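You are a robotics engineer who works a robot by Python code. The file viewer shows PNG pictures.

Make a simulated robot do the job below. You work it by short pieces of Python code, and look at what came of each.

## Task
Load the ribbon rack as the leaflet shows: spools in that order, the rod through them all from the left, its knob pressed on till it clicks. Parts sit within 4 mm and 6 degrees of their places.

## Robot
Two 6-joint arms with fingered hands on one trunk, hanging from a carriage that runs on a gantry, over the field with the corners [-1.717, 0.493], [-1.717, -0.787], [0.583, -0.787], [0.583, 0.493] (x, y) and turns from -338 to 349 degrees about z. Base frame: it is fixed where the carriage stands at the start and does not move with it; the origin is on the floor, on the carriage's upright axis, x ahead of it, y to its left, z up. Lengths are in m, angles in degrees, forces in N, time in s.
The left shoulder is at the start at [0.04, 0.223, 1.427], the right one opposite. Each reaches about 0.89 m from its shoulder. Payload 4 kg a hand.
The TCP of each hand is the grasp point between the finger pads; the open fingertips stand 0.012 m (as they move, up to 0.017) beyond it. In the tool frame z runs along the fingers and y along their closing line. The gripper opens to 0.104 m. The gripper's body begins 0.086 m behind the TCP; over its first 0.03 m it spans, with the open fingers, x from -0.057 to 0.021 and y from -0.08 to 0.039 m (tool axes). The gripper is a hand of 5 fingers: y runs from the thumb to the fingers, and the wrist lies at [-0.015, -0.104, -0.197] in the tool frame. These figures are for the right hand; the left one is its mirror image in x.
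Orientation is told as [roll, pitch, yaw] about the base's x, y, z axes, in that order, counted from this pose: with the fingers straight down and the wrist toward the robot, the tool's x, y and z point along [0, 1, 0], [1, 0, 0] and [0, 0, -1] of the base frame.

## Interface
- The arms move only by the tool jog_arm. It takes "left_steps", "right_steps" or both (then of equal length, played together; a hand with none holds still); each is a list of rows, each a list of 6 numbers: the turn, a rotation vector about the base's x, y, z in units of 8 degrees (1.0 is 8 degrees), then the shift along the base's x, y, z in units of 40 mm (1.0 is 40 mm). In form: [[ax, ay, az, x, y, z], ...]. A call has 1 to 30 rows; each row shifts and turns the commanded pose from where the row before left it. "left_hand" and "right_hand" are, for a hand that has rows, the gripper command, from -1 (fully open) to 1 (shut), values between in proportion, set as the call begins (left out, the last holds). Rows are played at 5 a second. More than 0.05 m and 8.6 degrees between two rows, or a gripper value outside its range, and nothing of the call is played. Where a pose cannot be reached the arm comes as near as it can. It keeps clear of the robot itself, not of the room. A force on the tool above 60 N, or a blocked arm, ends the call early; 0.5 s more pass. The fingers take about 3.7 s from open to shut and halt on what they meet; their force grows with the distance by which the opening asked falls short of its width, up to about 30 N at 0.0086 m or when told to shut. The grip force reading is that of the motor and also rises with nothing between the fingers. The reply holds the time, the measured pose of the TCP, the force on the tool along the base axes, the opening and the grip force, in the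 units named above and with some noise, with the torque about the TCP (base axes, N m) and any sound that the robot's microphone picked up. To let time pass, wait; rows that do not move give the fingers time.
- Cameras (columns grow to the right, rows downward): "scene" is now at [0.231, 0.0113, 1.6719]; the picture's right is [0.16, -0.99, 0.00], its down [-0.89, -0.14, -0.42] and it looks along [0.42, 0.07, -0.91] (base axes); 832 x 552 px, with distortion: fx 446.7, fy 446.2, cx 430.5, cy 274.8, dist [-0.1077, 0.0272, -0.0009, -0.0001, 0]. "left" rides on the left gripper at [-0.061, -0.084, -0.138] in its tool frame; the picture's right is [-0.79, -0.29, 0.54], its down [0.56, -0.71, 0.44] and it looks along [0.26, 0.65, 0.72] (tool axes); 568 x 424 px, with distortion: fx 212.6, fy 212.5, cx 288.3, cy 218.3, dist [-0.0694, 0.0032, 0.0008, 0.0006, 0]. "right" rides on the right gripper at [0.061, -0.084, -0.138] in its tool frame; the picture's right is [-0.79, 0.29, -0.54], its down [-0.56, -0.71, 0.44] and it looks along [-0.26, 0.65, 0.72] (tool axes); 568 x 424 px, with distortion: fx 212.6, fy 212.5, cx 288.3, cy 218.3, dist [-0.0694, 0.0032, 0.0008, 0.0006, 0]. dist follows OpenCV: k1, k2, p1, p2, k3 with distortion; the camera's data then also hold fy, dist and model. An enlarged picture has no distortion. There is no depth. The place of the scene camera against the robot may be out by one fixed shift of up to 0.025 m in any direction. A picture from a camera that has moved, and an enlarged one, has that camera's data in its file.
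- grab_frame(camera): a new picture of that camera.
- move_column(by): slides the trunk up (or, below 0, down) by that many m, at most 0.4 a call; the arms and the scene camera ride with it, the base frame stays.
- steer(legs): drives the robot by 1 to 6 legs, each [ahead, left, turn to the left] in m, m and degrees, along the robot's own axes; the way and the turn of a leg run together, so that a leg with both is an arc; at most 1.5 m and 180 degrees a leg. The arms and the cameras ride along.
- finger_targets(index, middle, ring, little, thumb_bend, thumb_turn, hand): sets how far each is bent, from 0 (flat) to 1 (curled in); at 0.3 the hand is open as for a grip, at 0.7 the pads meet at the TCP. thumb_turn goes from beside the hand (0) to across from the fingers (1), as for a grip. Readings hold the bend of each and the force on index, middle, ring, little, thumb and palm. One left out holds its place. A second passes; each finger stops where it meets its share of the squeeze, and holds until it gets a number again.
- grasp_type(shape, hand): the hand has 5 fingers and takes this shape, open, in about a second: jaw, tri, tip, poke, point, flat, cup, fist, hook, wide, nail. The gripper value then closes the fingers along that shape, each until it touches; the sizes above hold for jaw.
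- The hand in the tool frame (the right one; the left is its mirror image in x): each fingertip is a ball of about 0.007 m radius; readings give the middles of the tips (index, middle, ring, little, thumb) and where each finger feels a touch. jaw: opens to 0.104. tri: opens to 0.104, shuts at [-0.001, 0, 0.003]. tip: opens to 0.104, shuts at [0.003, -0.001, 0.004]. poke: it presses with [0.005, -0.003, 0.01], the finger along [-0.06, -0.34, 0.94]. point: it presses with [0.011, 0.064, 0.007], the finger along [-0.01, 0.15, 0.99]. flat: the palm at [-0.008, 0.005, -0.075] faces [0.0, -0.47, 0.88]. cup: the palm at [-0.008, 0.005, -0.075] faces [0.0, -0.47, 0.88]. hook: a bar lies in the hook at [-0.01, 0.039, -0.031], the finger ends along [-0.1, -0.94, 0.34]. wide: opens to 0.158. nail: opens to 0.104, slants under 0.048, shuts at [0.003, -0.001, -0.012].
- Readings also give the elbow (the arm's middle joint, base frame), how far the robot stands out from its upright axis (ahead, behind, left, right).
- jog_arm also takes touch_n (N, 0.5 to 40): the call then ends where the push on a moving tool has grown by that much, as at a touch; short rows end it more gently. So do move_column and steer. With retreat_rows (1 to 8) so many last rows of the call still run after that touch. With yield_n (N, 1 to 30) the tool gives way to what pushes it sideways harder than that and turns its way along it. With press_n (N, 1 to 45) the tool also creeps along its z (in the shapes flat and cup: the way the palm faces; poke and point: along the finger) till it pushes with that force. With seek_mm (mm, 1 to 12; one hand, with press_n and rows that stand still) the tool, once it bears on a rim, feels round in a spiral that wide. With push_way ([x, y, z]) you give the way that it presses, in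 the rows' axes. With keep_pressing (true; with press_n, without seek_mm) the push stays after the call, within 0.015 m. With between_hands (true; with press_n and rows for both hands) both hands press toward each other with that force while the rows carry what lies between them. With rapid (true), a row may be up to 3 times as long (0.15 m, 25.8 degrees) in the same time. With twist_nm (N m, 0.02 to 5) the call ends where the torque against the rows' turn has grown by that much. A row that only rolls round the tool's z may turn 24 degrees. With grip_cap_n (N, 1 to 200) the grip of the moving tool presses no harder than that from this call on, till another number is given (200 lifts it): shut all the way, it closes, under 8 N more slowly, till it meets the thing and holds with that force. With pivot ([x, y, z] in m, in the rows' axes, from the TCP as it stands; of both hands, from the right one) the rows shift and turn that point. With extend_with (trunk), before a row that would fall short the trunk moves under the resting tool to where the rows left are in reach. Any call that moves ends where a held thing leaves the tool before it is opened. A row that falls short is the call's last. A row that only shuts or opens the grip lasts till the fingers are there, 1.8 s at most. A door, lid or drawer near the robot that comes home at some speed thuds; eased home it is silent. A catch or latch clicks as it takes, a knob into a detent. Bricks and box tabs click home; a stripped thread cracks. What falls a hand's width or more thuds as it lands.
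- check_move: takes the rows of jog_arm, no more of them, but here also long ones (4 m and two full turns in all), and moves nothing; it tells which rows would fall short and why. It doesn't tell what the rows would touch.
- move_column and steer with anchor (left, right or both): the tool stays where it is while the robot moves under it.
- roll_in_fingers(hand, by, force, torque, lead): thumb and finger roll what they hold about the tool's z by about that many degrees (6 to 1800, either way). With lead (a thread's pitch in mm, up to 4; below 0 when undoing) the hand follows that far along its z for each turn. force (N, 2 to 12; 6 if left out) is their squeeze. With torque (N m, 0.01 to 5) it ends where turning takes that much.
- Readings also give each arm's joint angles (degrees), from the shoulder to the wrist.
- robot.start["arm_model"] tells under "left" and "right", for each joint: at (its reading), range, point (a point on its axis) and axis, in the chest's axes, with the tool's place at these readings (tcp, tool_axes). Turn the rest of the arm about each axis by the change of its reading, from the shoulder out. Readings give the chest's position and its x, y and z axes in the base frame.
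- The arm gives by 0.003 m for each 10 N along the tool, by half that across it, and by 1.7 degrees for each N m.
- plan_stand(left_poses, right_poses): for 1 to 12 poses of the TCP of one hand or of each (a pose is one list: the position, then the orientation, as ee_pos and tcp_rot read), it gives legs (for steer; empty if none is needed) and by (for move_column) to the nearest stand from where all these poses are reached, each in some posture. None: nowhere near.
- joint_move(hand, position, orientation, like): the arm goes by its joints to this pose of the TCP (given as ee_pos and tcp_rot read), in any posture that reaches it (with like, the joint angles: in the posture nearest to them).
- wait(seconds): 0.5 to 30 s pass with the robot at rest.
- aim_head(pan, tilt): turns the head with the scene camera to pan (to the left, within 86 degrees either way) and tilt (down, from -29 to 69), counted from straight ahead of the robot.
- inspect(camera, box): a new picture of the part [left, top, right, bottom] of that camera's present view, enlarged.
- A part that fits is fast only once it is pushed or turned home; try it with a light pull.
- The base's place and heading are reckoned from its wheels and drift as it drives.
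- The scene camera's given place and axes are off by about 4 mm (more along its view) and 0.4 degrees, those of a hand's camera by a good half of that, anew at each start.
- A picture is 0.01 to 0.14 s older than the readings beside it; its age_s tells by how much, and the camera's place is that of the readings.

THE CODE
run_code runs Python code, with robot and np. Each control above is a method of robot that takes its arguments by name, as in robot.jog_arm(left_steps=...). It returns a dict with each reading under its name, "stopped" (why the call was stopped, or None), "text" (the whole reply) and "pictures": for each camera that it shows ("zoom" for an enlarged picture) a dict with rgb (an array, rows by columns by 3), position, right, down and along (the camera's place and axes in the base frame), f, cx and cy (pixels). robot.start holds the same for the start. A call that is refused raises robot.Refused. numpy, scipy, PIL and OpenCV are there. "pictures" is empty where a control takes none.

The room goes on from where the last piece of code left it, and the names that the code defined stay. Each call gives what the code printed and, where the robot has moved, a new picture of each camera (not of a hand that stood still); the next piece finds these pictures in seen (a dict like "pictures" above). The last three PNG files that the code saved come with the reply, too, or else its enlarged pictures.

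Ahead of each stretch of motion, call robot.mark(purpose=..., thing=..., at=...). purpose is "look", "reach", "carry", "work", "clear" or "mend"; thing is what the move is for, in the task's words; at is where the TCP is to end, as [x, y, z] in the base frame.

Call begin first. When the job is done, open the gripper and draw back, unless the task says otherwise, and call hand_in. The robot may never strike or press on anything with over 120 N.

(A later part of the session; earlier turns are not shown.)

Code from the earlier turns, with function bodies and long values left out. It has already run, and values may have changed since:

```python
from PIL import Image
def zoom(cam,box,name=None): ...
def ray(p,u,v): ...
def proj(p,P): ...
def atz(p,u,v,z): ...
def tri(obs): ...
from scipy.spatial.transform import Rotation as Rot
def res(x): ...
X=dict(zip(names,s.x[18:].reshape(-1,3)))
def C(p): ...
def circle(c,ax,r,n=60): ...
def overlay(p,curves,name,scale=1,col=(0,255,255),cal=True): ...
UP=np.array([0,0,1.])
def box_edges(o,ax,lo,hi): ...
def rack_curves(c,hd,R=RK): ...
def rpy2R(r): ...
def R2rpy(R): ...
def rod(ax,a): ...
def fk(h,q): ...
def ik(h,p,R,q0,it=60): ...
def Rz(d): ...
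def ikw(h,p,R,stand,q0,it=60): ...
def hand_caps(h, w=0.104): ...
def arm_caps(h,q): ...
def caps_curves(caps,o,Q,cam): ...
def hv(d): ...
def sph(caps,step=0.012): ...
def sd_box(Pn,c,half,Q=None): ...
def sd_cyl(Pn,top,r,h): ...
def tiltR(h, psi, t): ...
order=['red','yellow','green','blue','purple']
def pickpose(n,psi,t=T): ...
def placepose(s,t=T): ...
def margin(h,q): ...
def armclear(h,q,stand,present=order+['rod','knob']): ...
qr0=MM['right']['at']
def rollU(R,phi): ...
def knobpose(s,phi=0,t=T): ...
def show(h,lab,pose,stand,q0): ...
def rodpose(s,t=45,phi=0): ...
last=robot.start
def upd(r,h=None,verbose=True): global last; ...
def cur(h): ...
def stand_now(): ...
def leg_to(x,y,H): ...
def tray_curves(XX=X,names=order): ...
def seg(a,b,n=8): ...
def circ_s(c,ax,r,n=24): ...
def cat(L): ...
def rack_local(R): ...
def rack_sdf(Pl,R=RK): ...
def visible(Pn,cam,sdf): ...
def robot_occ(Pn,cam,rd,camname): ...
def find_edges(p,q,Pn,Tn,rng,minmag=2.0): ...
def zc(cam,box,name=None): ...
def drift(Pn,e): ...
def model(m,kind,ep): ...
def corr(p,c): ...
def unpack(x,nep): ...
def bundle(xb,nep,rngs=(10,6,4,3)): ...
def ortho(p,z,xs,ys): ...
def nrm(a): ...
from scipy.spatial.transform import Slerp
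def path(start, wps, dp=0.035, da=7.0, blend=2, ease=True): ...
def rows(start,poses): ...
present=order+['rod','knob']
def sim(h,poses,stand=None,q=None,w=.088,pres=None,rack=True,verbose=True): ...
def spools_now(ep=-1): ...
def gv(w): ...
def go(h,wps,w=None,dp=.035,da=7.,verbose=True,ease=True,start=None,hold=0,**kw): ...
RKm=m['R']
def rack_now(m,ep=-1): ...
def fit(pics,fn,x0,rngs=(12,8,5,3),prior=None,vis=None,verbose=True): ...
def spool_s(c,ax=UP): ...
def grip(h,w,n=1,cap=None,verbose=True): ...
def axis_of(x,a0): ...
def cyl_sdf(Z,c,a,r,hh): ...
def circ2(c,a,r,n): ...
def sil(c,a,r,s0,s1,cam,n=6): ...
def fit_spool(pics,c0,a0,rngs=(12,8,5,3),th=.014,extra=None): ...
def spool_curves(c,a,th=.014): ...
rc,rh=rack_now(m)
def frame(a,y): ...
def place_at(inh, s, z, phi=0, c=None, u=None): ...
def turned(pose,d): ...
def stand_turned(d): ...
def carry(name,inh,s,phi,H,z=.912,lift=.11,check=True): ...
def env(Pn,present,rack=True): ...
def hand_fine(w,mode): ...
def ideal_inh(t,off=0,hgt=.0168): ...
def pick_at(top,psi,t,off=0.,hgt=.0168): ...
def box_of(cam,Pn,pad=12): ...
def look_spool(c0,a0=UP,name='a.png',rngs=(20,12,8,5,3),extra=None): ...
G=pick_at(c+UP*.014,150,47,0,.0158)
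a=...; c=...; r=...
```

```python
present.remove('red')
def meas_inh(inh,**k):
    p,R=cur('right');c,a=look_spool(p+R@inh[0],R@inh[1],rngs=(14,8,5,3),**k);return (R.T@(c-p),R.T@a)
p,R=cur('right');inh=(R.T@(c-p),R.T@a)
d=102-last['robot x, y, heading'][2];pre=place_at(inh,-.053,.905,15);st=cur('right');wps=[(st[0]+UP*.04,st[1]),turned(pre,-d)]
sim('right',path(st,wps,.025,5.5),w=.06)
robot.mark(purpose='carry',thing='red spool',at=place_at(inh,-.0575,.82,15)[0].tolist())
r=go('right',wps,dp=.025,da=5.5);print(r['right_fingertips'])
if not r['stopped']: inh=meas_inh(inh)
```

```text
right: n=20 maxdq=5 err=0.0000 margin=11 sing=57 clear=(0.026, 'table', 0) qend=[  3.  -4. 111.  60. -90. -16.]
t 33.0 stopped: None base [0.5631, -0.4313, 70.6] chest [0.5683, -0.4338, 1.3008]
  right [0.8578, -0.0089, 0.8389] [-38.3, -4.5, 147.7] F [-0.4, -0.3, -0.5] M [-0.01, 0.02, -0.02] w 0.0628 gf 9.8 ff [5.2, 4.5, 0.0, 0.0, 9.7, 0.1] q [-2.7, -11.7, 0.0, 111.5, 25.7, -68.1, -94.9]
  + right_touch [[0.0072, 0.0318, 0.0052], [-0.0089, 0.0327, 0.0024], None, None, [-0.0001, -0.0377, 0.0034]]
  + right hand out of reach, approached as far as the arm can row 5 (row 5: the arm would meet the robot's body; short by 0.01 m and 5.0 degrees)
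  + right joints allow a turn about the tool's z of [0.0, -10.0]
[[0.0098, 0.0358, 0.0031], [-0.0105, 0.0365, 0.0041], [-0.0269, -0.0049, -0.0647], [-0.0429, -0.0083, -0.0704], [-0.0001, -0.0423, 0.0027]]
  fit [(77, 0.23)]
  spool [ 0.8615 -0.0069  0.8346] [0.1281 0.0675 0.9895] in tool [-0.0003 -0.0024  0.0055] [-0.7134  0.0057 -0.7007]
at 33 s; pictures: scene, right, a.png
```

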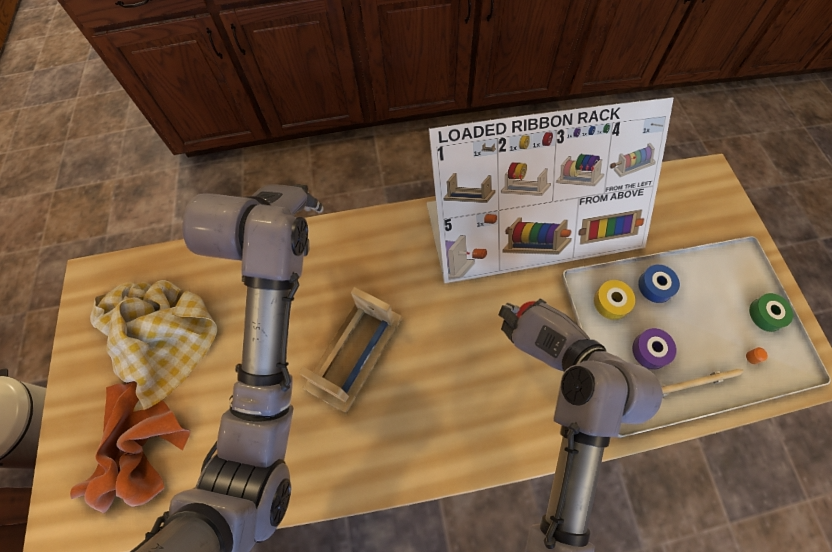

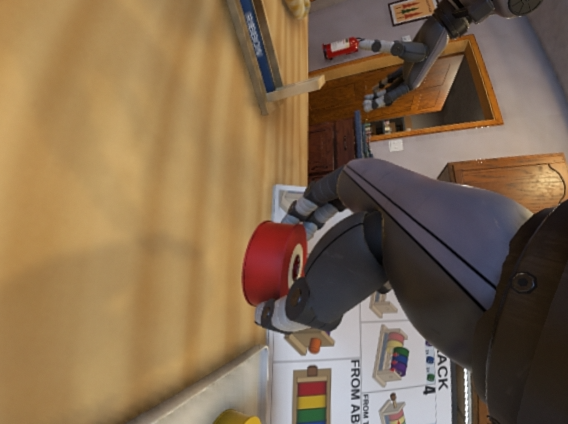

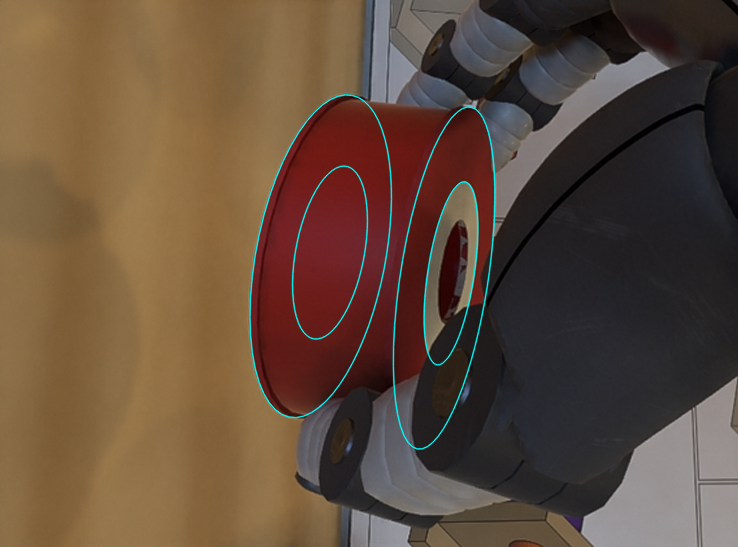

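```python
def chk(h,wps,dp=.035,da=7.,start=None):
    s=cur(h);t=robot.check_move(**{h+'_steps':rows(s,path(s,wps,dp,da))})['text'];ok=t.startswith('every row is in reach')
    if not ok: print('CHECK:',t[:500])
    return ok
def mix(a,b,fp,fr): return a[0]*(1-fp)+b[0]*fp,Slerp([0,1],Rot.from_matrix([a[1],b[1]]))(fr).as_matrix()
d=104-last['robot x, y, heading'][2];pre=place_at(inh,-.053,.905,15);st=cur('right');e=turned(pre,-d)
wps=[mix(st,e,.2,.55),e]
sim('right',path(st,wps,.025,5.5),w=.06)
if chk('right',wps,.025,5.5):
    r=go('right',wps,dp=.025,da=5.5);print(r['right_fingertips'])
    if not r['stopped']: inh=meas_inh(inh)
```

```text
right: n=17 maxdq=6 err=0.0000 margin=12 sing=69 clear=(0.064, 'table', 0) qend=[  2.  -2. 112.  61. -88. -14.]
t 36.9 stopped: None base [0.5631, -0.4313, 70.6] chest [0.5683, -0.4337, 1.3008]
  right [0.7486, -0.0562, 0.9102] [45.1, -14.9, 107.8] F [0.9, 1.0, -0.7] M [-0.01, -0.01, -0.02] w 0.0624 gf 9.9 ff [5.1, 4.5, 0.0, 0.1, 9.6, 0.0] q [2.3, -1.6, 0.0, 112.1, 61.6, -87.5, -14.1]
  + right_touch [[0.0085, 0.032, 0.0046], [-0.0088, 0.0318, 0.0025], None, None, [0.0001, -0.0364, 0.0039]]
  + right joints allow a turn about the tool's z of [20.0, -70.0]
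[[0.0098, 0.0358, 0.0031], [-0.0105, 0.0365, 0.0041], [-0.0269, -0.0049, -0.0647], [-0.0429, -0.0083, -0.0704], [-0.0001, -0.0423, 0.0027]]
  fit [(80, 0.24)]
  spool [ 0.7453 -0.0578  0.907 ] [ 0.95    0.3123 -0.0055] in tool [ 0.0004 -0.0013  0.0047] [-0.7109  0.0053 -0.7033]
at 37 s; pictures: scene, right, a.png
```

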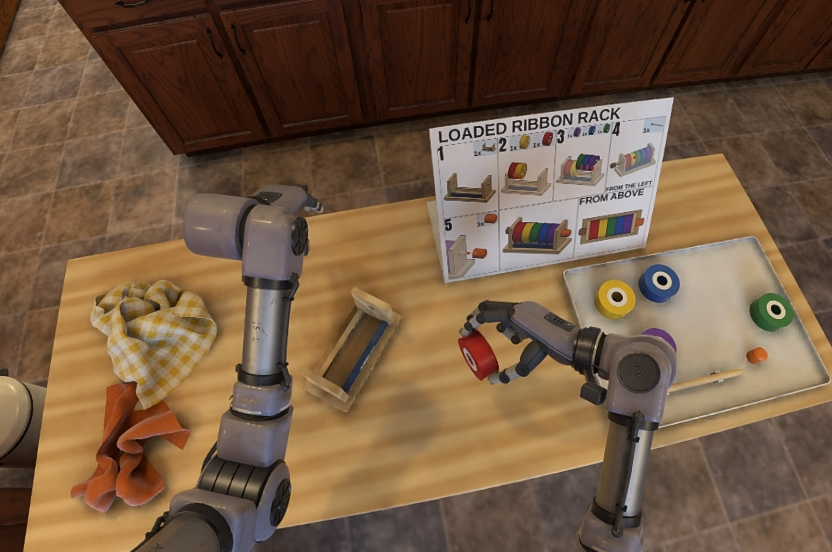

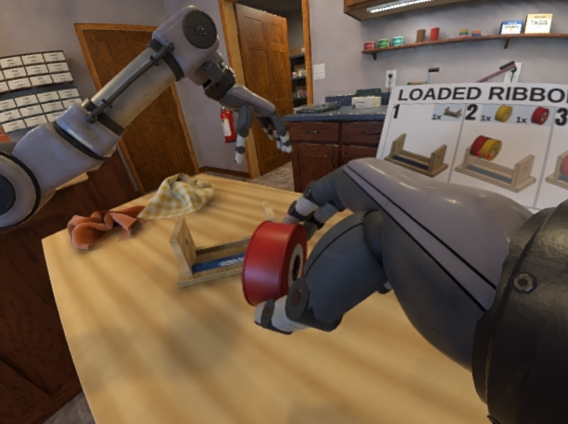

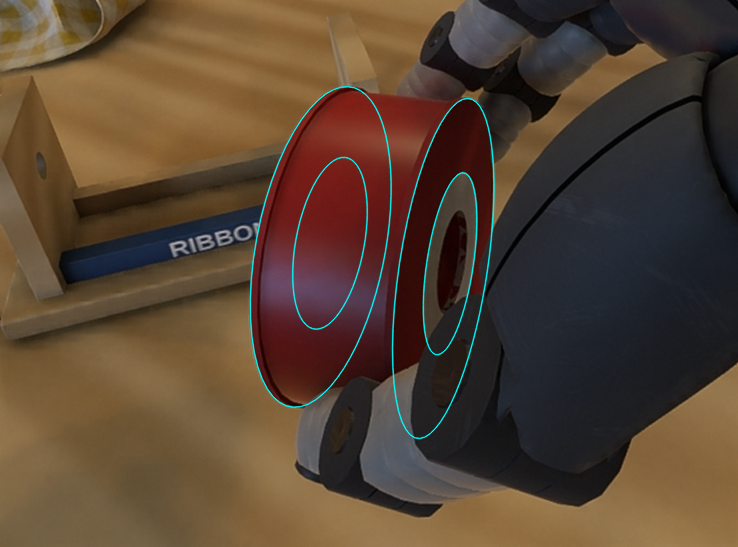

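```python
r=upd(robot.steer(legs=[[0,0,float(d)]]),'right')
placed={}
def rack_full(R):
    A,Tn=rack_local(R);return A,Tn
def look_rack(inh=None,x0=None,name='b.png',cam='right',rngs=(14,10,6,4,3),extra=None):
    x0=np.r_[rc[0],rc[1],rdz,rh] if x0 is None else x0
    E=lambda x:[e+UP*x[2] for e in rack_curves(x[:2],x[3],RKm)]
    z=zc(cam,box_of(cam,np.vstack(E(x0)),8));A0,T0=rack_local(RKm);p,R=cur('right')
    def fn(x): Q=rod(UP,x[3]);return A0@Q.T+x[:3],T0@Q.T
    def vis(x,A,cm):
        Q=rod(UP,x[3])
        def sd(Z):
            d=rack_sdf((Z-x[:3])@Q,RKm)
            if inh is not None: d=np.minimum(d,cyl_sdf(Z,p+R@inh[0],R@inh[1],.037,.016))
            for s in placed.values(): d=np.minimum(d,cyl_sdf(Z,x[:3]+Q[:,0]*s+UP*.823,Q[:,0],.036,.0145))
            if extra: d=np.minimum(d,extra(Z))
            return d
        return visible(A,cm,sd)
    x=fit([z],fn,x0,rngs,np.array([.01,.01,.003,.02]),vis)
    if name: overlay(z,E(x),name,1.8 if cam!='scene' else 1.3)
    print('  rack',cam,x[:3],np.degrees(x[3]));return x
rdz=-.002
inh=meas_inh(inh,name=None)
xr=look_rack(inh);xs_=look_rack(inh,cam='scene',name='c.png')
```

```text
t 39.0 stopped: None base [0.5695, -0.4337, 103.9] chest [0.5686, -0.4336, 1.3008]
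  right [0.5115, -0.0201, 0.9094] [44.9, -14.9, 141.2] F [0.1, 0.6, -0.9] M [-0.01, 0.01, -0.01] w 0.0624 gf 9.8 ff [5.1, 4.4, 0.0, 0.0, 9.6, 0.1] q [2.4, -1.6, 0.0, 112.0, 61.6, -87.5, -14.2]
  + right_touch [[0.0078, 0.0321, 0.0052], [-0.008, 0.0317, 0.0035], None, None, [0.0004, -0.0368, 0.0036]]
  fit [(77, 0.2)]
  spool [ 0.5099 -0.0233  0.9055] [ 0.6198  0.7847 -0.0045] in tool [-0.0001 -0.0017  0.005 ] [-0.7129  0.0072 -0.7012]
  fit [(104, 0.26)]
  rack right [ 0.5475  0.0227 -0.0045] 51.258001298785764
  fit [(80, 0.25)]
  rack scene [ 0.5426  0.0216 -0.0005] 51.4692493717802
at 39 s; pictures: scene, right, left, b.png, c.png
```

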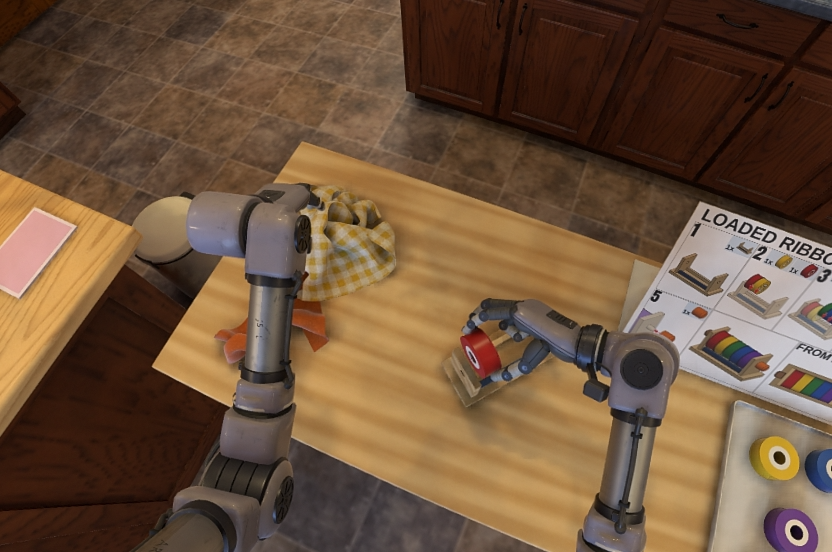

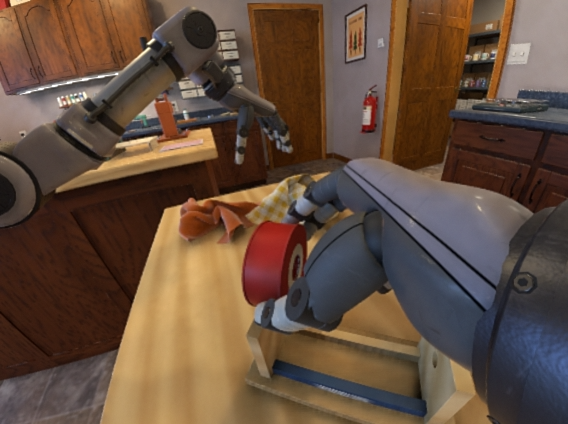

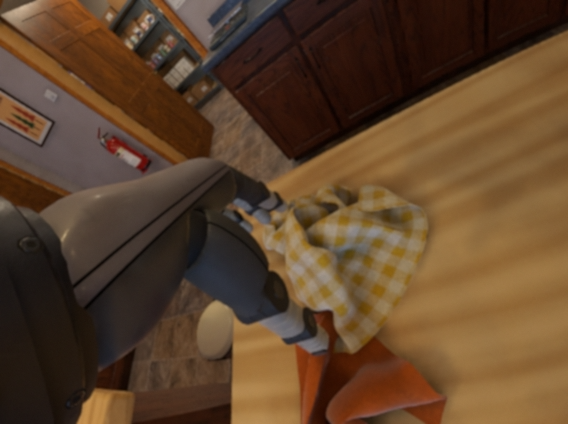

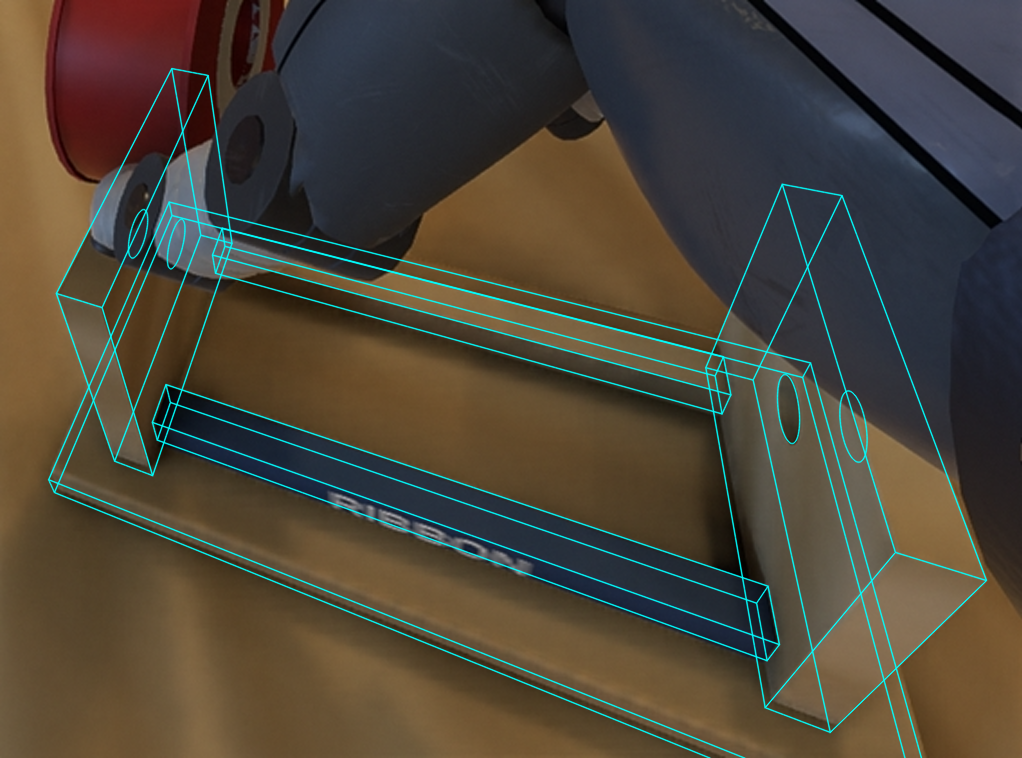

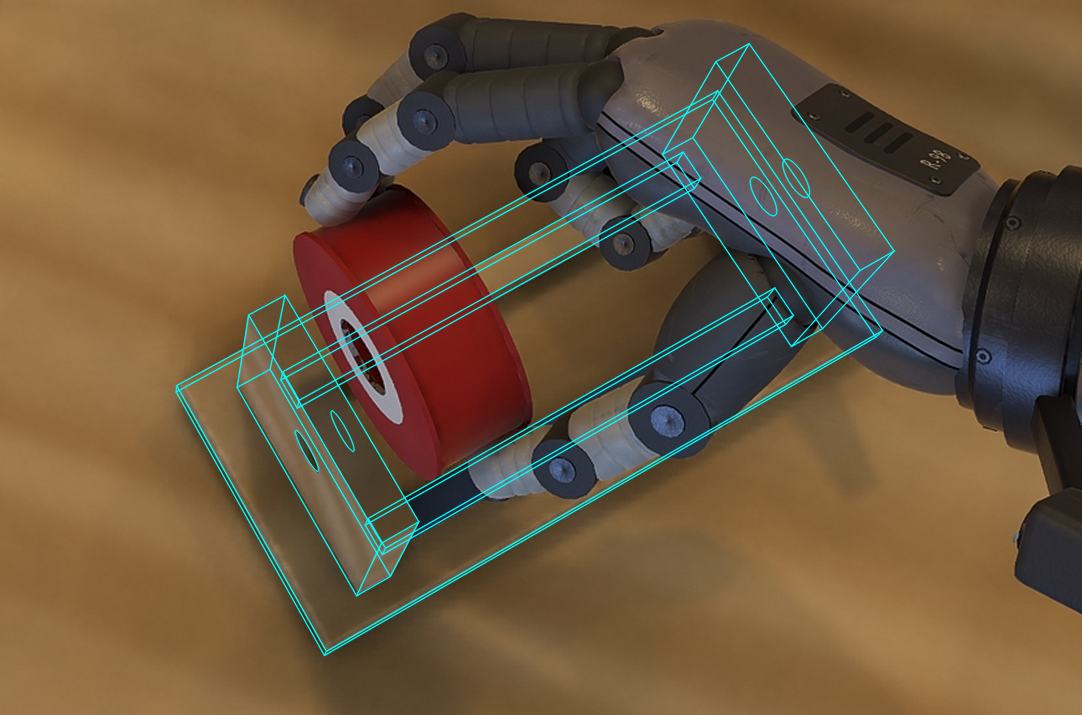

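```python
def turned(pose,d):
    b=np.array([*last['chest position'][:2],0]);return Rz(d)@(pose[0]-b)+b,Rz(d)@pose[1]
def inrack(x,c): return rod(UP,x[3]).T@(c-x[:3])
p,R=cur('right');c=p+R@inh[0];a=R@inh[1]
print('hand cam',inrack(xr,c),rod(UP,xr[3]).T@a)
z=zc('scene',box_of('scene',np.vstack(spool_curves(c,a)),25));c2,a2=fit_spool([z],c+xs_[:3]-xr[:3],a,(14,8,5,3))
print('scene',inrack(xs_,c2),rod(UP,xs_[3]).T@a2,c2-c)
overlay(z,spool_curves(c2,a2)+[p+R@np.array(t)+c2-c for t in last['right_fingertips']],'a.png',1.3)
z=zc('right',[240,320,370,420]);overlay(z,[e+UP*xr[2] for e in rack_curves(xr[:2],xr[3],RKm)],'b.png',1.8);Image.fromarray(z['rgb']).resize((1022,758)).save('c.png')
```

```text
hand cam [-0.0594  0.0005  0.91  ] [ 1.      0.0076 -0.0045]
  fit [(127, 0.21)]
scene [-0.0591  0.0006  0.909 ] [ 1.      0.006  -0.0036] [-0.0046 -0.0009  0.003 ]
at 39 s; pictures: a.png, b.png, c.png
```

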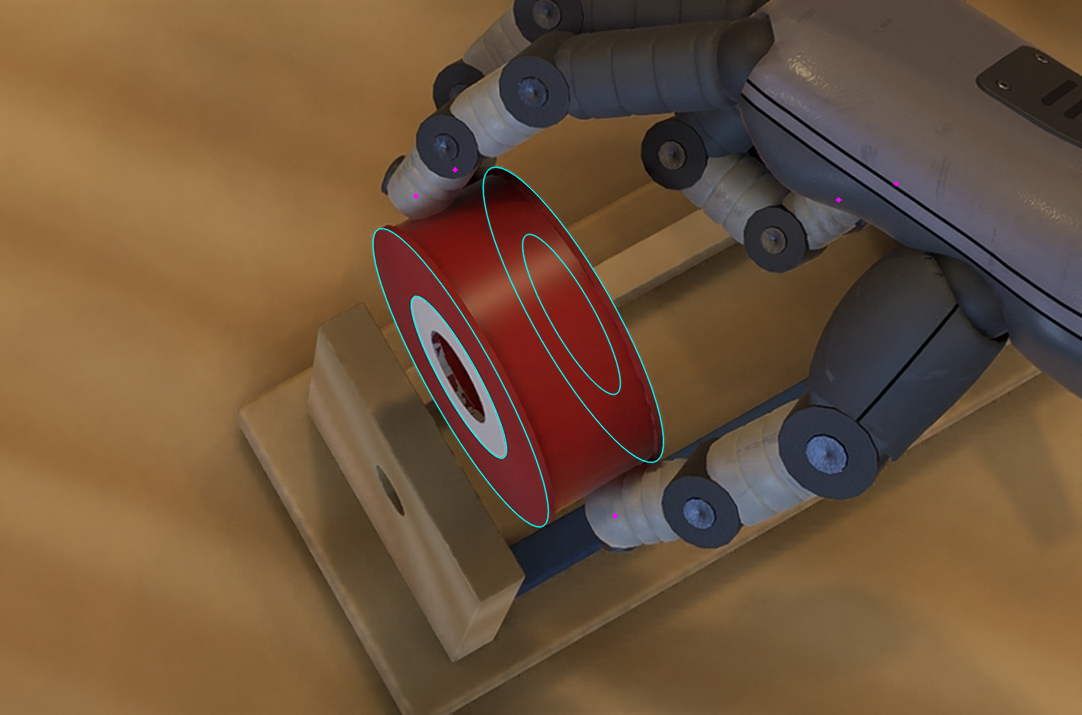

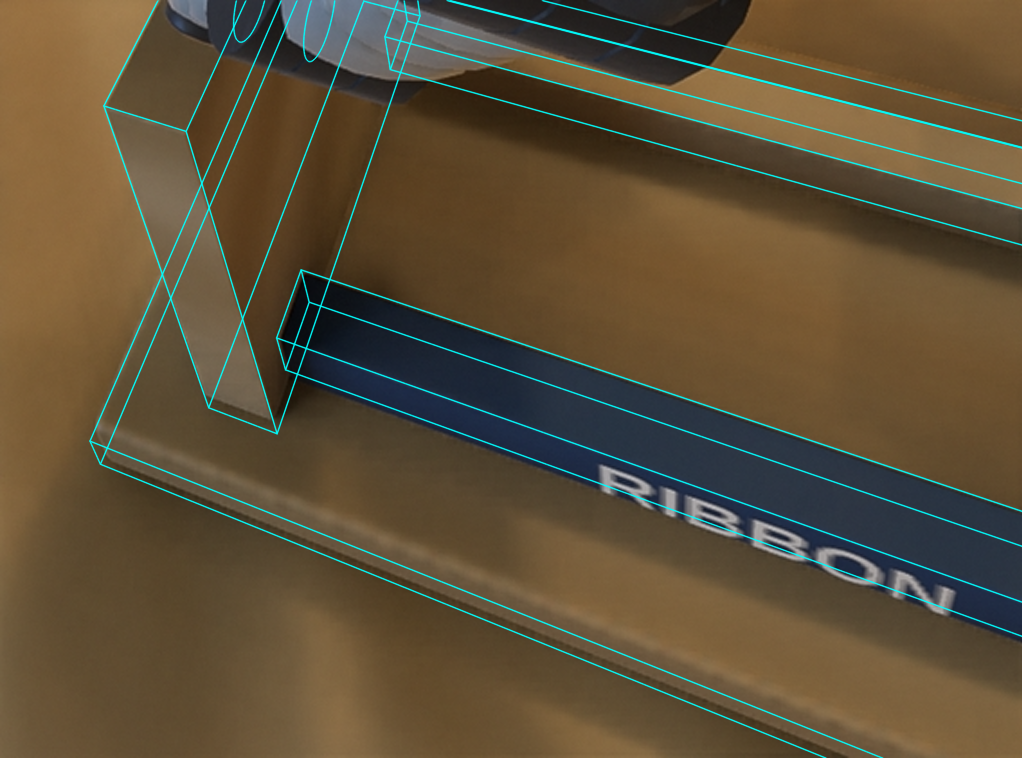

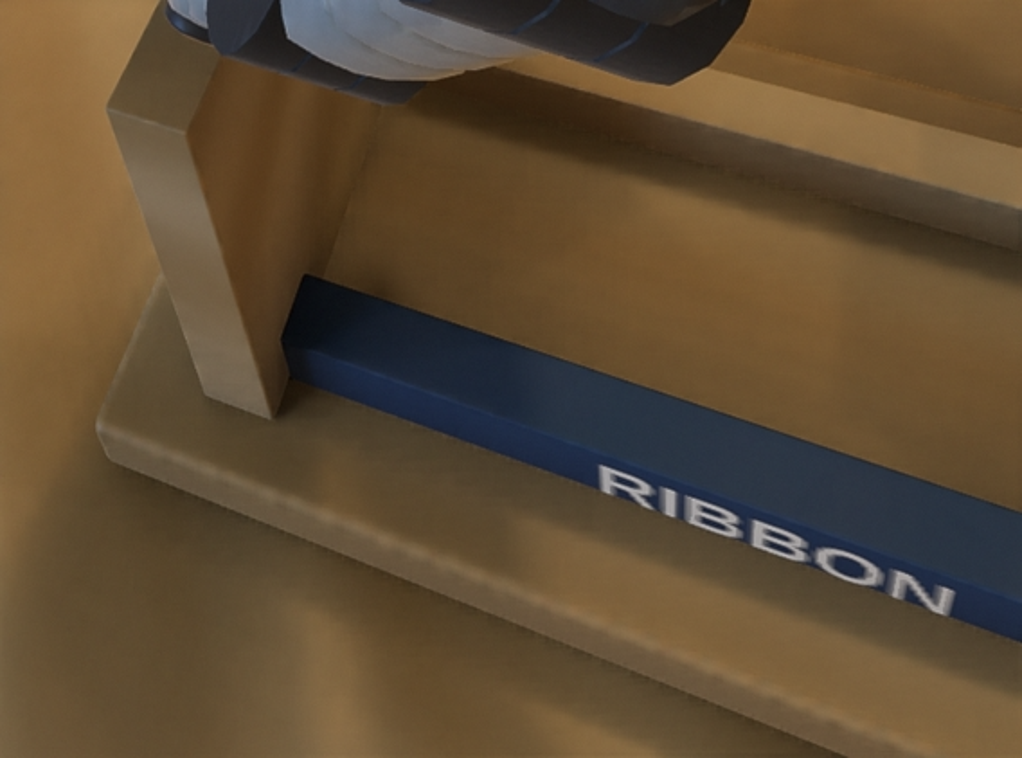

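```python
RKm['base']=.780
def slot(x,inh,s,z,phi): return place_at(inh,s,z+x[2],phi,np.r_[x[:2],0],rod(UP,x[3])[:,0])
wps=[slot(xr,inh,-.054,.897,15),slot(xr,inh,-.054,.85,15),slot(xr,inh,-.056,.832,15)]
if chk('right',wps+[slot(xr,inh,-.0573,.818,15)],.015):
    r=go('right',wps,dp=.012)
    inh=meas_inh(inh,name=None);xr=look_rack(inh,xr)
    p,R=cur('right');print(inrack(xr,p+R@inh[0]))
```

```text
t 40.9 stopped: None base [0.5694, -0.4337, 103.9] chest [0.5683, -0.4337, 1.3008]
  right [0.5133, -0.0166, 0.8325] [45.0, -15.0, 140.8] F [0.3, -0.4, -0.9] M [0.01, 0.0, 0.02] w 0.0624 gf 9.9 ff [5.1, 4.6, 0.1, 0.1, 9.6, 0.1] q [1.8, -0.5, 0.0, 98.8, 63.8, -80.5, -26.3]
  + right_touch [[0.0075, 0.0316, 0.0051], [-0.0086, 0.0322, 0.0032], None, None, [-0.0001, -0.0368, 0.0041]]
  + right joints allow a turn about the tool's z of [30.0, -70.0]
  fit [(80, 0.26)]
  spool [ 0.5093 -0.0205  0.8262] [ 0.6286  0.7777 -0.0002] in tool [-0.0004 -0.001   0.0084] [-0.7081  0.0042 -0.7061]
  fit [(58, 0.23)]
  rack right [ 0.5476  0.0227 -0.0042] 51.311699226962034
[-0.0578  0.0029  0.8304]
at 41 s; pictures: scene, right, b.png
```

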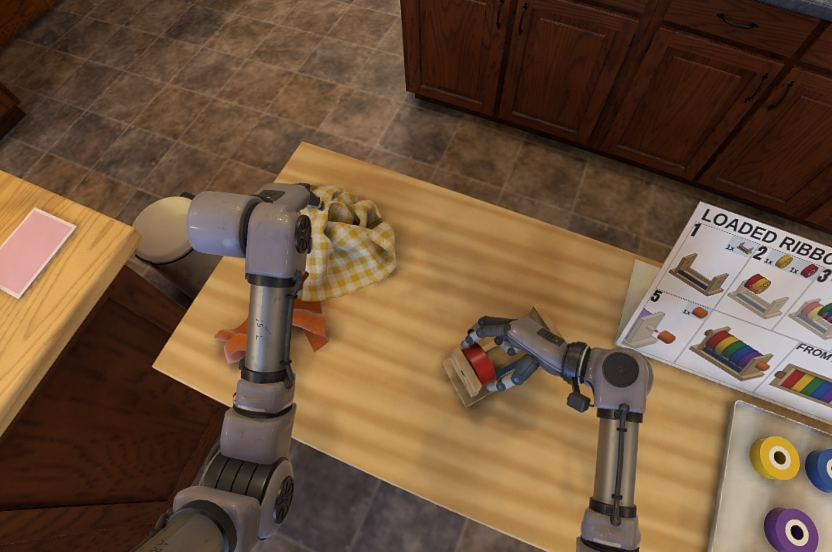

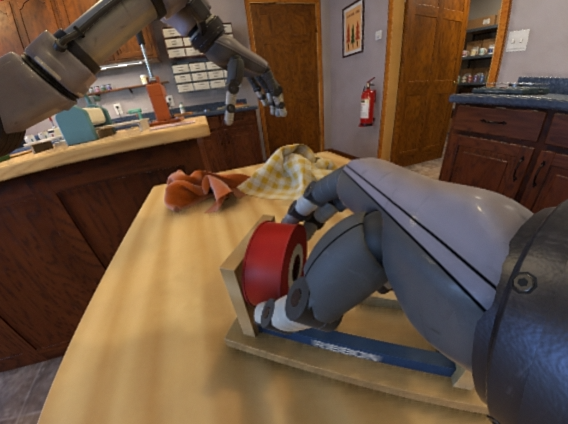

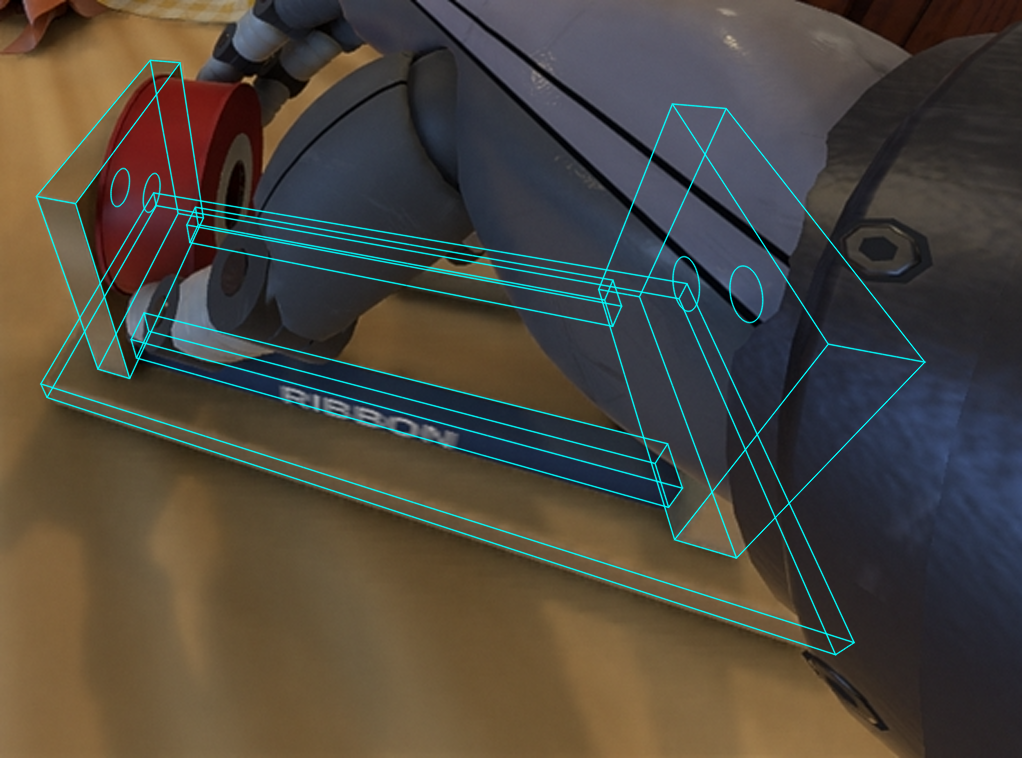

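```python
inh=(np.array([0,-.0016,.005]),np.array([-.712,.006,-.702]))
p,R=cur('right');print(inrack(xr,p+R@inh[0]))
r=go('right',[slot(xr,inh,-.0577,.826,15),slot(xr,inh,-.0577,.8185,15)],dp=.0025,touch_n=2.)
p,R=cur('right');print(inrack(xr,p+R@inh[0]))
```

```text
[-0.0557  0.0016  0.8329]
t 43.1 stopped: stopped in row 7 (right hand): the force on the tool changed by as much as was asked; the commanded pose now lies on the row's line, as far along as the tool got base [0.5694, -0.4337, 103.9] chest [0.5683, -0.4336, 1.3008]
  right [0.5139, -0.0193, 0.8197] [44.6, -15.0, 140.9] F [-0.5, 0.8, -0.4] M [-0.04, 0.01, -0.02] w 0.0625 gf 9.9 ff [5.4, 4.9, 0.0, 0.0, 9.6, 0.0] q [1.7, -0.7, 0.0, 96.8, 63.8, -79.5, -28.6]
  + right_touch [[0.0077, 0.0322, 0.0053], [-0.0083, 0.0323, 0.0026], None, None, [0.0003, -0.0369, 0.0041]]
  + right joints allow a turn about the tool's z of [30.0, -70.0]
  + stopped in row 7 (right hand) the force on the tool changed by as much as was asked; the commanded pose now lies on the row's line, as far along as the tool got
[-0.0574 -0.0005  0.82  ]
at 43 s; pictures: scene, right
```

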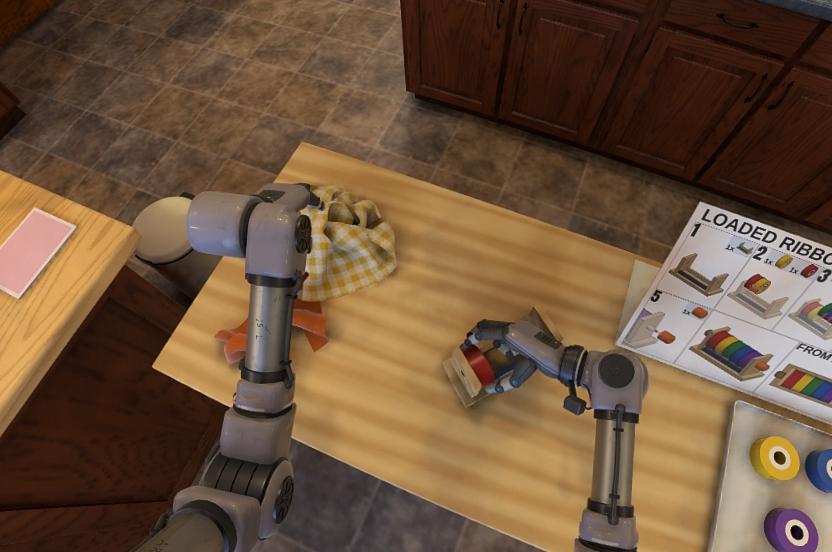

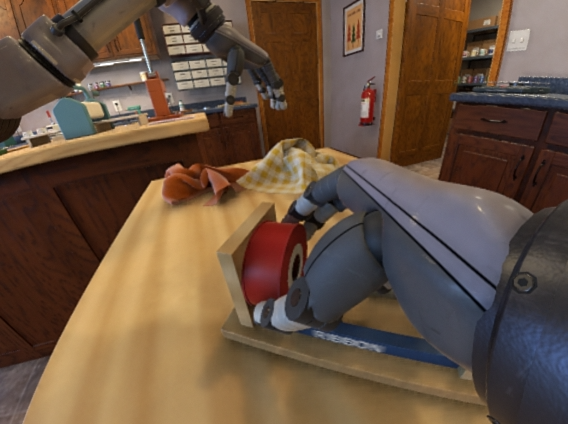

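```python
p,R=cur('right')
robot.mark(purpose='clear',thing='red spool',at=(p+UP*.08).tolist())
r=grip('right',.09)
placed['red']=-.0575
rc=np.r_[xr[:2],0];rh=xr[3];rdz=xr[2];RH=np.degrees(rh);U=hv(RH);N=hv(RH-90)
def clear_all(h,pose,q,stand,pres,w=.088):
    A,r=sph(arm_caps(h,q));A=A@Rz(stand[2]).T+[stand[0],stand[1],stand[3]];D=env(A,pres);a=min(((D[k]-r).min(),k) for k in D)
    hc=hand_caps(h,w);B,r=sph(hc[-1:]);D=env(B@pose[1].T+pose[0],pres);c=min(((D[k]-r).min(),k) for k in D)
    B,r=sph(hc[:-1]);D=env(B@pose[1].T+pose[0],pres);b=min(((D[k]-r).min(),k) for k in D if k not in('table','tray'))
    return ' '.join(f'{n}:{k}{v*1000:.0f}' for n,(v,k) in (('arm',a),('cam',c),('hand',b)))
s=stand_now()
for i,n in enumerate(order[1:]):
    for H in (104,85,70):
        for psi in {'yellow':(105,115,125),'green':(80,100,120,130),'blue':(120,135,150,165,180),'purple':(50,65,150,170,190)}[n]:
            G=pick_at(X[n],psi,60);stn=(s[0],s[1],H,s[3]);q,e=ikw('right',*G,stn,qr0)
            if e<.001: print(n,H,psi,q.round(0),clear_all('right',G,q,stn,order[i+2:]+['rod','knob']))
```

```text
t 44.7 stopped: None base [0.5694, -0.4337, 103.9] chest [0.5683, -0.4336, 1.3008]
  right [0.514, -0.0194, 0.8196] [44.6, -15.0, 140.9] F [0.2, 0.7, 0.3] M [-0.02, 0.03, -0.01] w 0.0902 gf 0.1 ff [0.1, 0.0, 0.0, 0.1, 0.1, 0.1] q [1.6, -0.6, 0.0, 96.8, 63.8, -79.5, -28.6]
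  + left_mean force [-0.14, -0.14, -0.04]
  + right_mean force [-0.31, 0.25, -0.03]
  + right joints allow a turn about the tool's z of [30.0, -70.0]
  tips [[0.0092, 0.0522, 0.0038], [-0.01, 0.0517, 0.0041], [-0.0252, -0.0063, -0.0556], [-0.0421, -0.0085, -0.062], [-0.0007, -0.0526, 0.0027]] [0.35, 0.36, 0.95, 0.96, 0.36, 0.98]
yellow 104 105 [-25.  26.  87. -58. -42.  35.] arm:table29 cam:table19 hand:rim11
yellow 104 115 [-30.  32.  87. -64. -33.  44.] arm:rim18 cam:rim16 hand:rim7
yellow 104 125 [-35.  39.  85. -78. -25.  61.] arm:rod16 cam:rim2 hand:rim6
yellow 85 105 [ -5.   8.  78. -63. -26.  10.] arm:table28 cam:table19 hand:rim11
yellow 85 115 [ -8.  12.  80. -54. -17.   1.] arm:table30 cam:rim16 hand:rim7
yellow 85 125 [-10.  14.  85. -25. -11. -29.] arm:rim43 cam:rim2 hand:rim6
yellow 70 105 [  6.  -5.  66. -70. -16.  -0.] arm:table31 cam:table19 hand:rim11
yellow 70 115 [  5.  -5.  75. -27. -14. -48.] arm:rim51 cam:rim16 hand:rim7
yellow 70 125 [  3.  -1.  84.  14. -21. -87.] arm:rim51 cam:rim2 hand:rim6
green 104 80 [-28.  49.  53. -46. -34.  69.] arm:rod23 cam:rod8 hand:knob11
green 104 100 [-37.  57.  46. -95. -24. 118.] arm:rod41 cam:rod-5 hand:knob9
green 104 120 [ -34.   60.   36. -145.  -35.  159.] arm:knob46 cam:rim2 hand:knob16
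green 85 80 [  7.  35.  43. -62. -23.  43.] arm:rod6 cam:rod8 hand:knob11
green 85 100 [  -1.   48.   47. -141.   -4.  127.] arm:rod41 cam:rod-5 hand:knob9
green 85 120 [  1.  41.  39. -15.  25. -15.] arm:rim25 cam:rim2 hand:knob16
green 85 130 [   6.   53.   38.  144.  -36. -171.] arm:rim51 cam:rim4 hand:rim13
green 70 80 [  30.   23.   23. -100.  -15.   59.] arm:rod16 cam:rod8 hand:knob11
green 70 120 [  24.   34.   44.   98.  -26. -145.] arm:knob46 cam:rim2 hand:knob16
blue 104 120 [-33.  49.  72. -85. -23.  82.] arm:rod31 cam:purple-10 hand:rim12
blue 104 135 [ -36.   58.   68. -126.  -22.  125.] arm:purple35 cam:purple-5 hand:purple17
blue 104 150 [-36.  50.  75.  29.  24. -48.] arm:rod36 cam:rod-5 hand:purple16
blue 104 165 [-27.  48.  52.  -7.  49. -23.] arm:rod18 cam:rod-4 hand:purple16
blue 104 180 [ -3.  47.  15. -34.  81. -23.] arm:rod16 cam:rod7 hand:purple17
blue 85 135 [ -6.  32.  83.  53. -13. -93.] arm:purple35 cam:purple-5 hand:purple17
blue 85 150 [  -3.   42.   76.  107.  -26. -143.] arm:purple40 cam:rod-5 hand:purple16
blue 85 165 [   6.   44.   60.  118.  -50. -162.] arm:rod43 cam:rod-4 hand:purple16
blue 70 120 [ 13.   7.  70.  18. -17. -83.] arm:purple35 cam:purple-10 hand:rim12
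blue 70 135 [  14.   16.   72.   59.  -28. -119.] arm:purple35 cam:purple-5 hand:purple17
blue 70 150 [  19.   23.   64.   83.  -43. -143.] arm:purple40 cam:rod-5 hand:purple16
blue 70 165 [  31.   25.   42.   92.  -62. -163.] arm:rod43 cam:rod-4 hand:purple16
purple 104 50 [-13.  20.  81. -43. -90.  42.] arm:table32 cam:table19 hand:rod15
purple 104 65 [-22.  21.  88. -48. -78.  40.] arm:table31 cam:table19 hand:rod11
purple 104 150 [ -58.   60.   79. -127.  -41.  122.] arm:rim51 cam:table20 hand:rod4
purple 104 170 [-55.  50.  79.  17.  44. -48.] arm:rim51 cam:table19 hand:rod2
purple 104 190 [-42.  50.  55. -13.  70. -33.] arm:rod48 cam:rim2 hand:rod-5
purple 85 50 [  6.   4.  67. -65. -76.  33.] arm:table29 cam:table19 hand:rod15
purple 85 65 [ -3.   5.  76. -66. -63.  27.] arm:table28 cam:table19 hand:rod11
purple 70 50 [ 17.  -8.  51. -80. -68.  34.] arm:table29 cam:table19 hand:rod15
purple 70 65 [  8.  -6.  64. -81. -53.  25.] arm:table28 cam:table19 hand:rod11
purple 70 150 [  -9.   29.   95.   82.  -33. -132.] arm:rim51 cam:table20 hand:rod4
purple 70 170 [   0.   35.   81.  102.  -56. -154.] arm:rim51 cam:table19 hand:rod2
purple 70 190 [  16.   33.   60.   99.  -84. -169.] arm:rod48 cam:rim2 hand:rod-5
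at 45 s; pictures: scene, right
```

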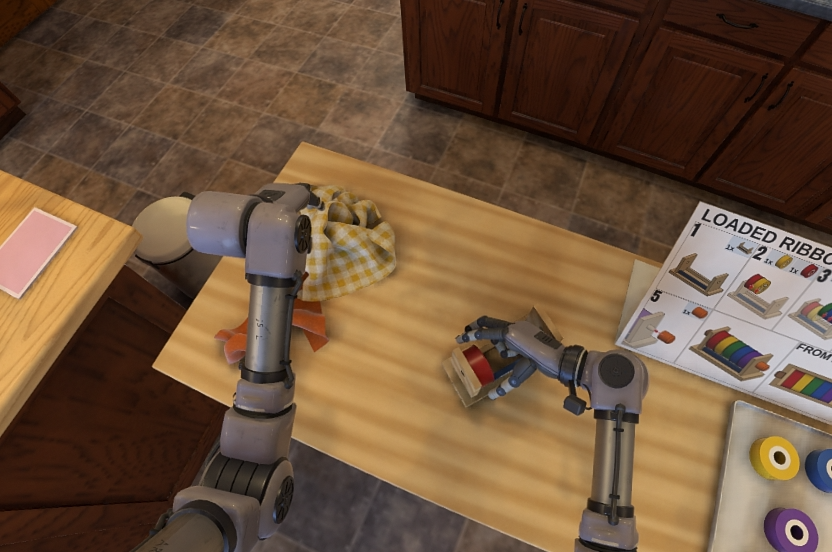

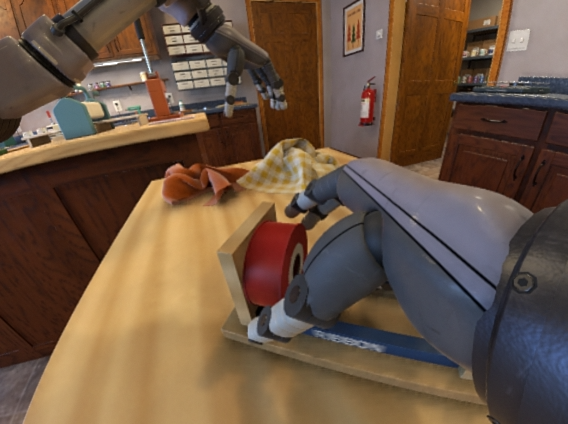

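```python
def handup(phi): return UP*np.cos(np.radians(phi))+N*np.sin(np.radians(phi))
G=pick_at(X['yellow'],103,58);st=cur('right');up=(st[0]+handup(15)*.085,st[1]);hov=(G[0]+UP*.045,G[1])
mid=mix(up,hov,.72,.65);mid=(mid[0]+[0,-.03,.025],mid[1])
wps=[up,mid,hov];ps=path(st,wps)
sim('right',ps,rack=False);sim('right',ps[3:])
if chk('right',wps):
    robot.mark(purpose='reach',thing='yellow spool',at=G[0].tolist())
    r=go('right',wps)
    c,a=look_spool(X['yellow']-UP*.014)
```

```text
right: n=20 maxdq=10 err=0.0000 margin=8 sing=50 clear=(0.023, 'yellow', 19) qend=[-27.  30.  98. -46. -50.  26.]
right: n=17 maxdq=23 err=0.0000 margin=8 sing=50 clear=(0.023, 'yellow', 16) qend=[-27.  30.  98. -46. -50.  26.]
t 49.2 stopped: None base [0.5694, -0.4337, 103.9] chest [0.5683, -0.4337, 1.3008]
  right [1.0332, 0.0249, 0.8303] [-58.2, 0.2, 103.2] F [-0.3, 0.0, -0.7] M [0.0, 0.0, -0.02] w 0.0903 gf 0.1 ff [0.0, 0.0, 0.0, 0.0, 0.1, 0.1] q [-27.3, 29.5, 0.0, 98.2, -46.1, -49.3, 26.1]
  + right joints allow a turn about the tool's z of [150.0, -180.0]
  fit [(133, 0.21)]
  spool [1.0399 0.0251 0.7789] [-0.0032 -0.0003  1.    ] in tool [ 0.0402 -0.0011  0.0327] [-0.8482 -0.003  -0.5296]
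at 49 s; pictures: scene, right, a.png
```

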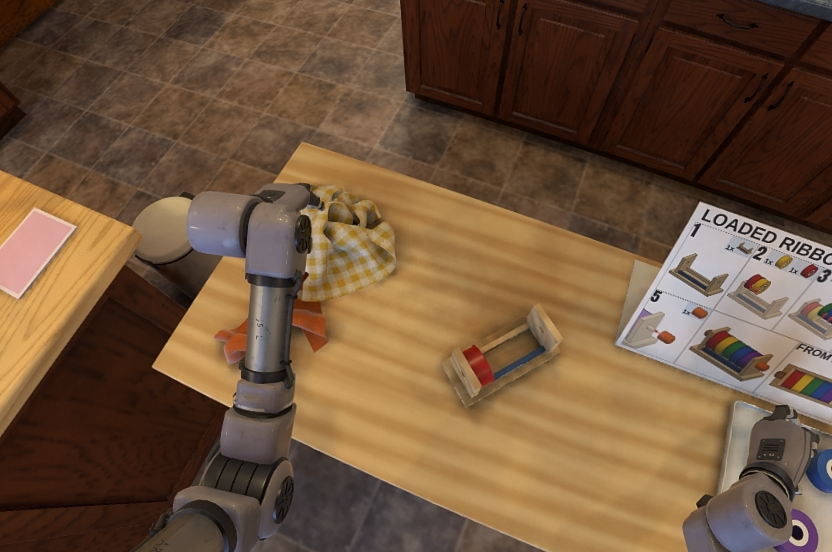

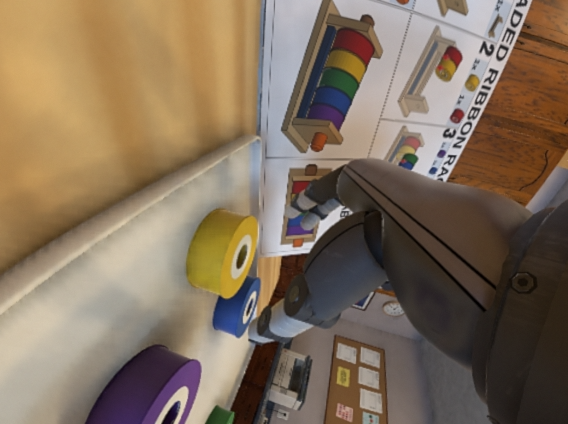

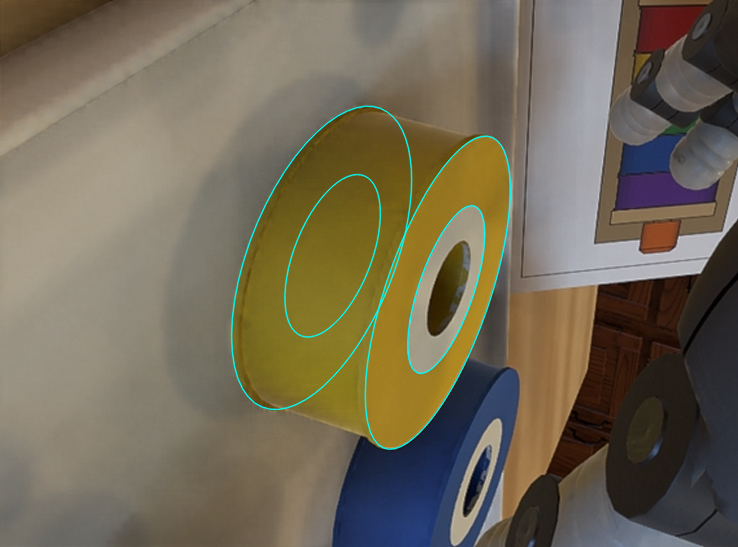

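```python
def tips_on(inh):
    L=np.cross(inh[1],[0,1,0.]);o=[]
    for i in (0,1,4):
        d=np.array(last['right_fingertips'][i])-inh[0];o.append((round(float(d@inh[1])*1000,1),round(float(d@L)*1000,1),round(float(d[1])*1000,1)))
    print('  tips (along axis, toward hand, y):',o)
def pick(c,psi,t,off=-.0008,hgt=.0158,cap=9):
    G=pick_at(c+UP*.014,psi,t,off,hgt)
    r=go('right',[G],dp=.015,touch_n=2.5)
    c,a=look_spool(c,name=None);p,R=cur('right');inh=(R.T@(c-p),R.T@UP);tips_on(inh)
    if r['stopped']: return None
    grip('right',0,cap=cap);inh=meas_inh(inh);tips_on(inh);return inh
inh=pick(c,103,58)
```

```text
t 51.5 stopped: None base [0.5694, -0.4337, 103.9] chest [0.5684, -0.4337, 1.3008]
  right [1.0388, 0.0267, 0.7814] [-58.2, 0.1, 102.7] F [0.2, 0.1, 1.0] M [0.02, 0.01, 0.0] w 0.0903 gf 0.2 ff [0.0, 0.0, 0.0, 0.0, 0.0, 0.0] q [-24.0, 26.1, 0.0, 87.0, -54.5, -43.1, 33.6]
  + right joints allow a turn about the tool's z of [140.0, -190.0]
  fit [(72, 0.45)]
  spool [1.0325 0.0119 0.7812] [0.015  0.0592 0.9981] in tool [ 0.0051 -0.013  -0.0079] [-0.863   0.0527 -0.5025]
  tips (along axis, toward hand, y): [(-9.7, -7.8, 65.2), (6.4, -18.1, 64.7), (-0.5, -12.0, -39.6)]
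t 53.4 stopped: None base [0.5694, -0.4337, 103.9] chest [0.5683, -0.4336, 1.3008]
  right [1.0387, 0.0268, 0.7817] [-58.2, 0.1, 102.7] F [0.7, 0.4, -0.1] M [0.0, 0.01, -0.02] w 0.0644 gf 9.1 ff [3.7, 4.8, 0.2, 0.1, 8.3, 0.0] q [-24.0, 26.1, 0.0, 87.1, -54.4, -43.1, 33.5]
  + left_mean force [0.03, 0.05, -0.07]
  + right_mean force [-0.12, 0.0, -0.08]
  + right_touch [[0.0086, 0.0351, 0.0035], [-0.0096, 0.035, 0.0041], None, None, [-0.0002, -0.0341, 0.0028]]
  + right joints allow a turn about the tool's z of [140.0, -190.0]
  tips [[0.0088, 0.0405, 0.004], [-0.0096, 0.0396, 0.0039], [-0.0255, -0.0065, -0.0598], [-0.0418, -0.0099, -0.065], [0.0, -0.0392, 0.003]] [0.44, 0.45, 0.98, 0.99, 0.46, 1.0]
  fit [(72, 0.37)]
  spool [1.0315 0.015  0.7819] [0.0074 0.062  0.9981] in tool [ 0.0049 -0.0099 -0.0082] [-0.8593  0.0571 -0.5083]
  tips (along axis, toward hand, y): [(-6.7, -8.5, 50.4), (9.1, -17.8, 49.5), (-3.2, -12.2, -29.3)]
at 53 s; pictures: scene, right, a.png
```

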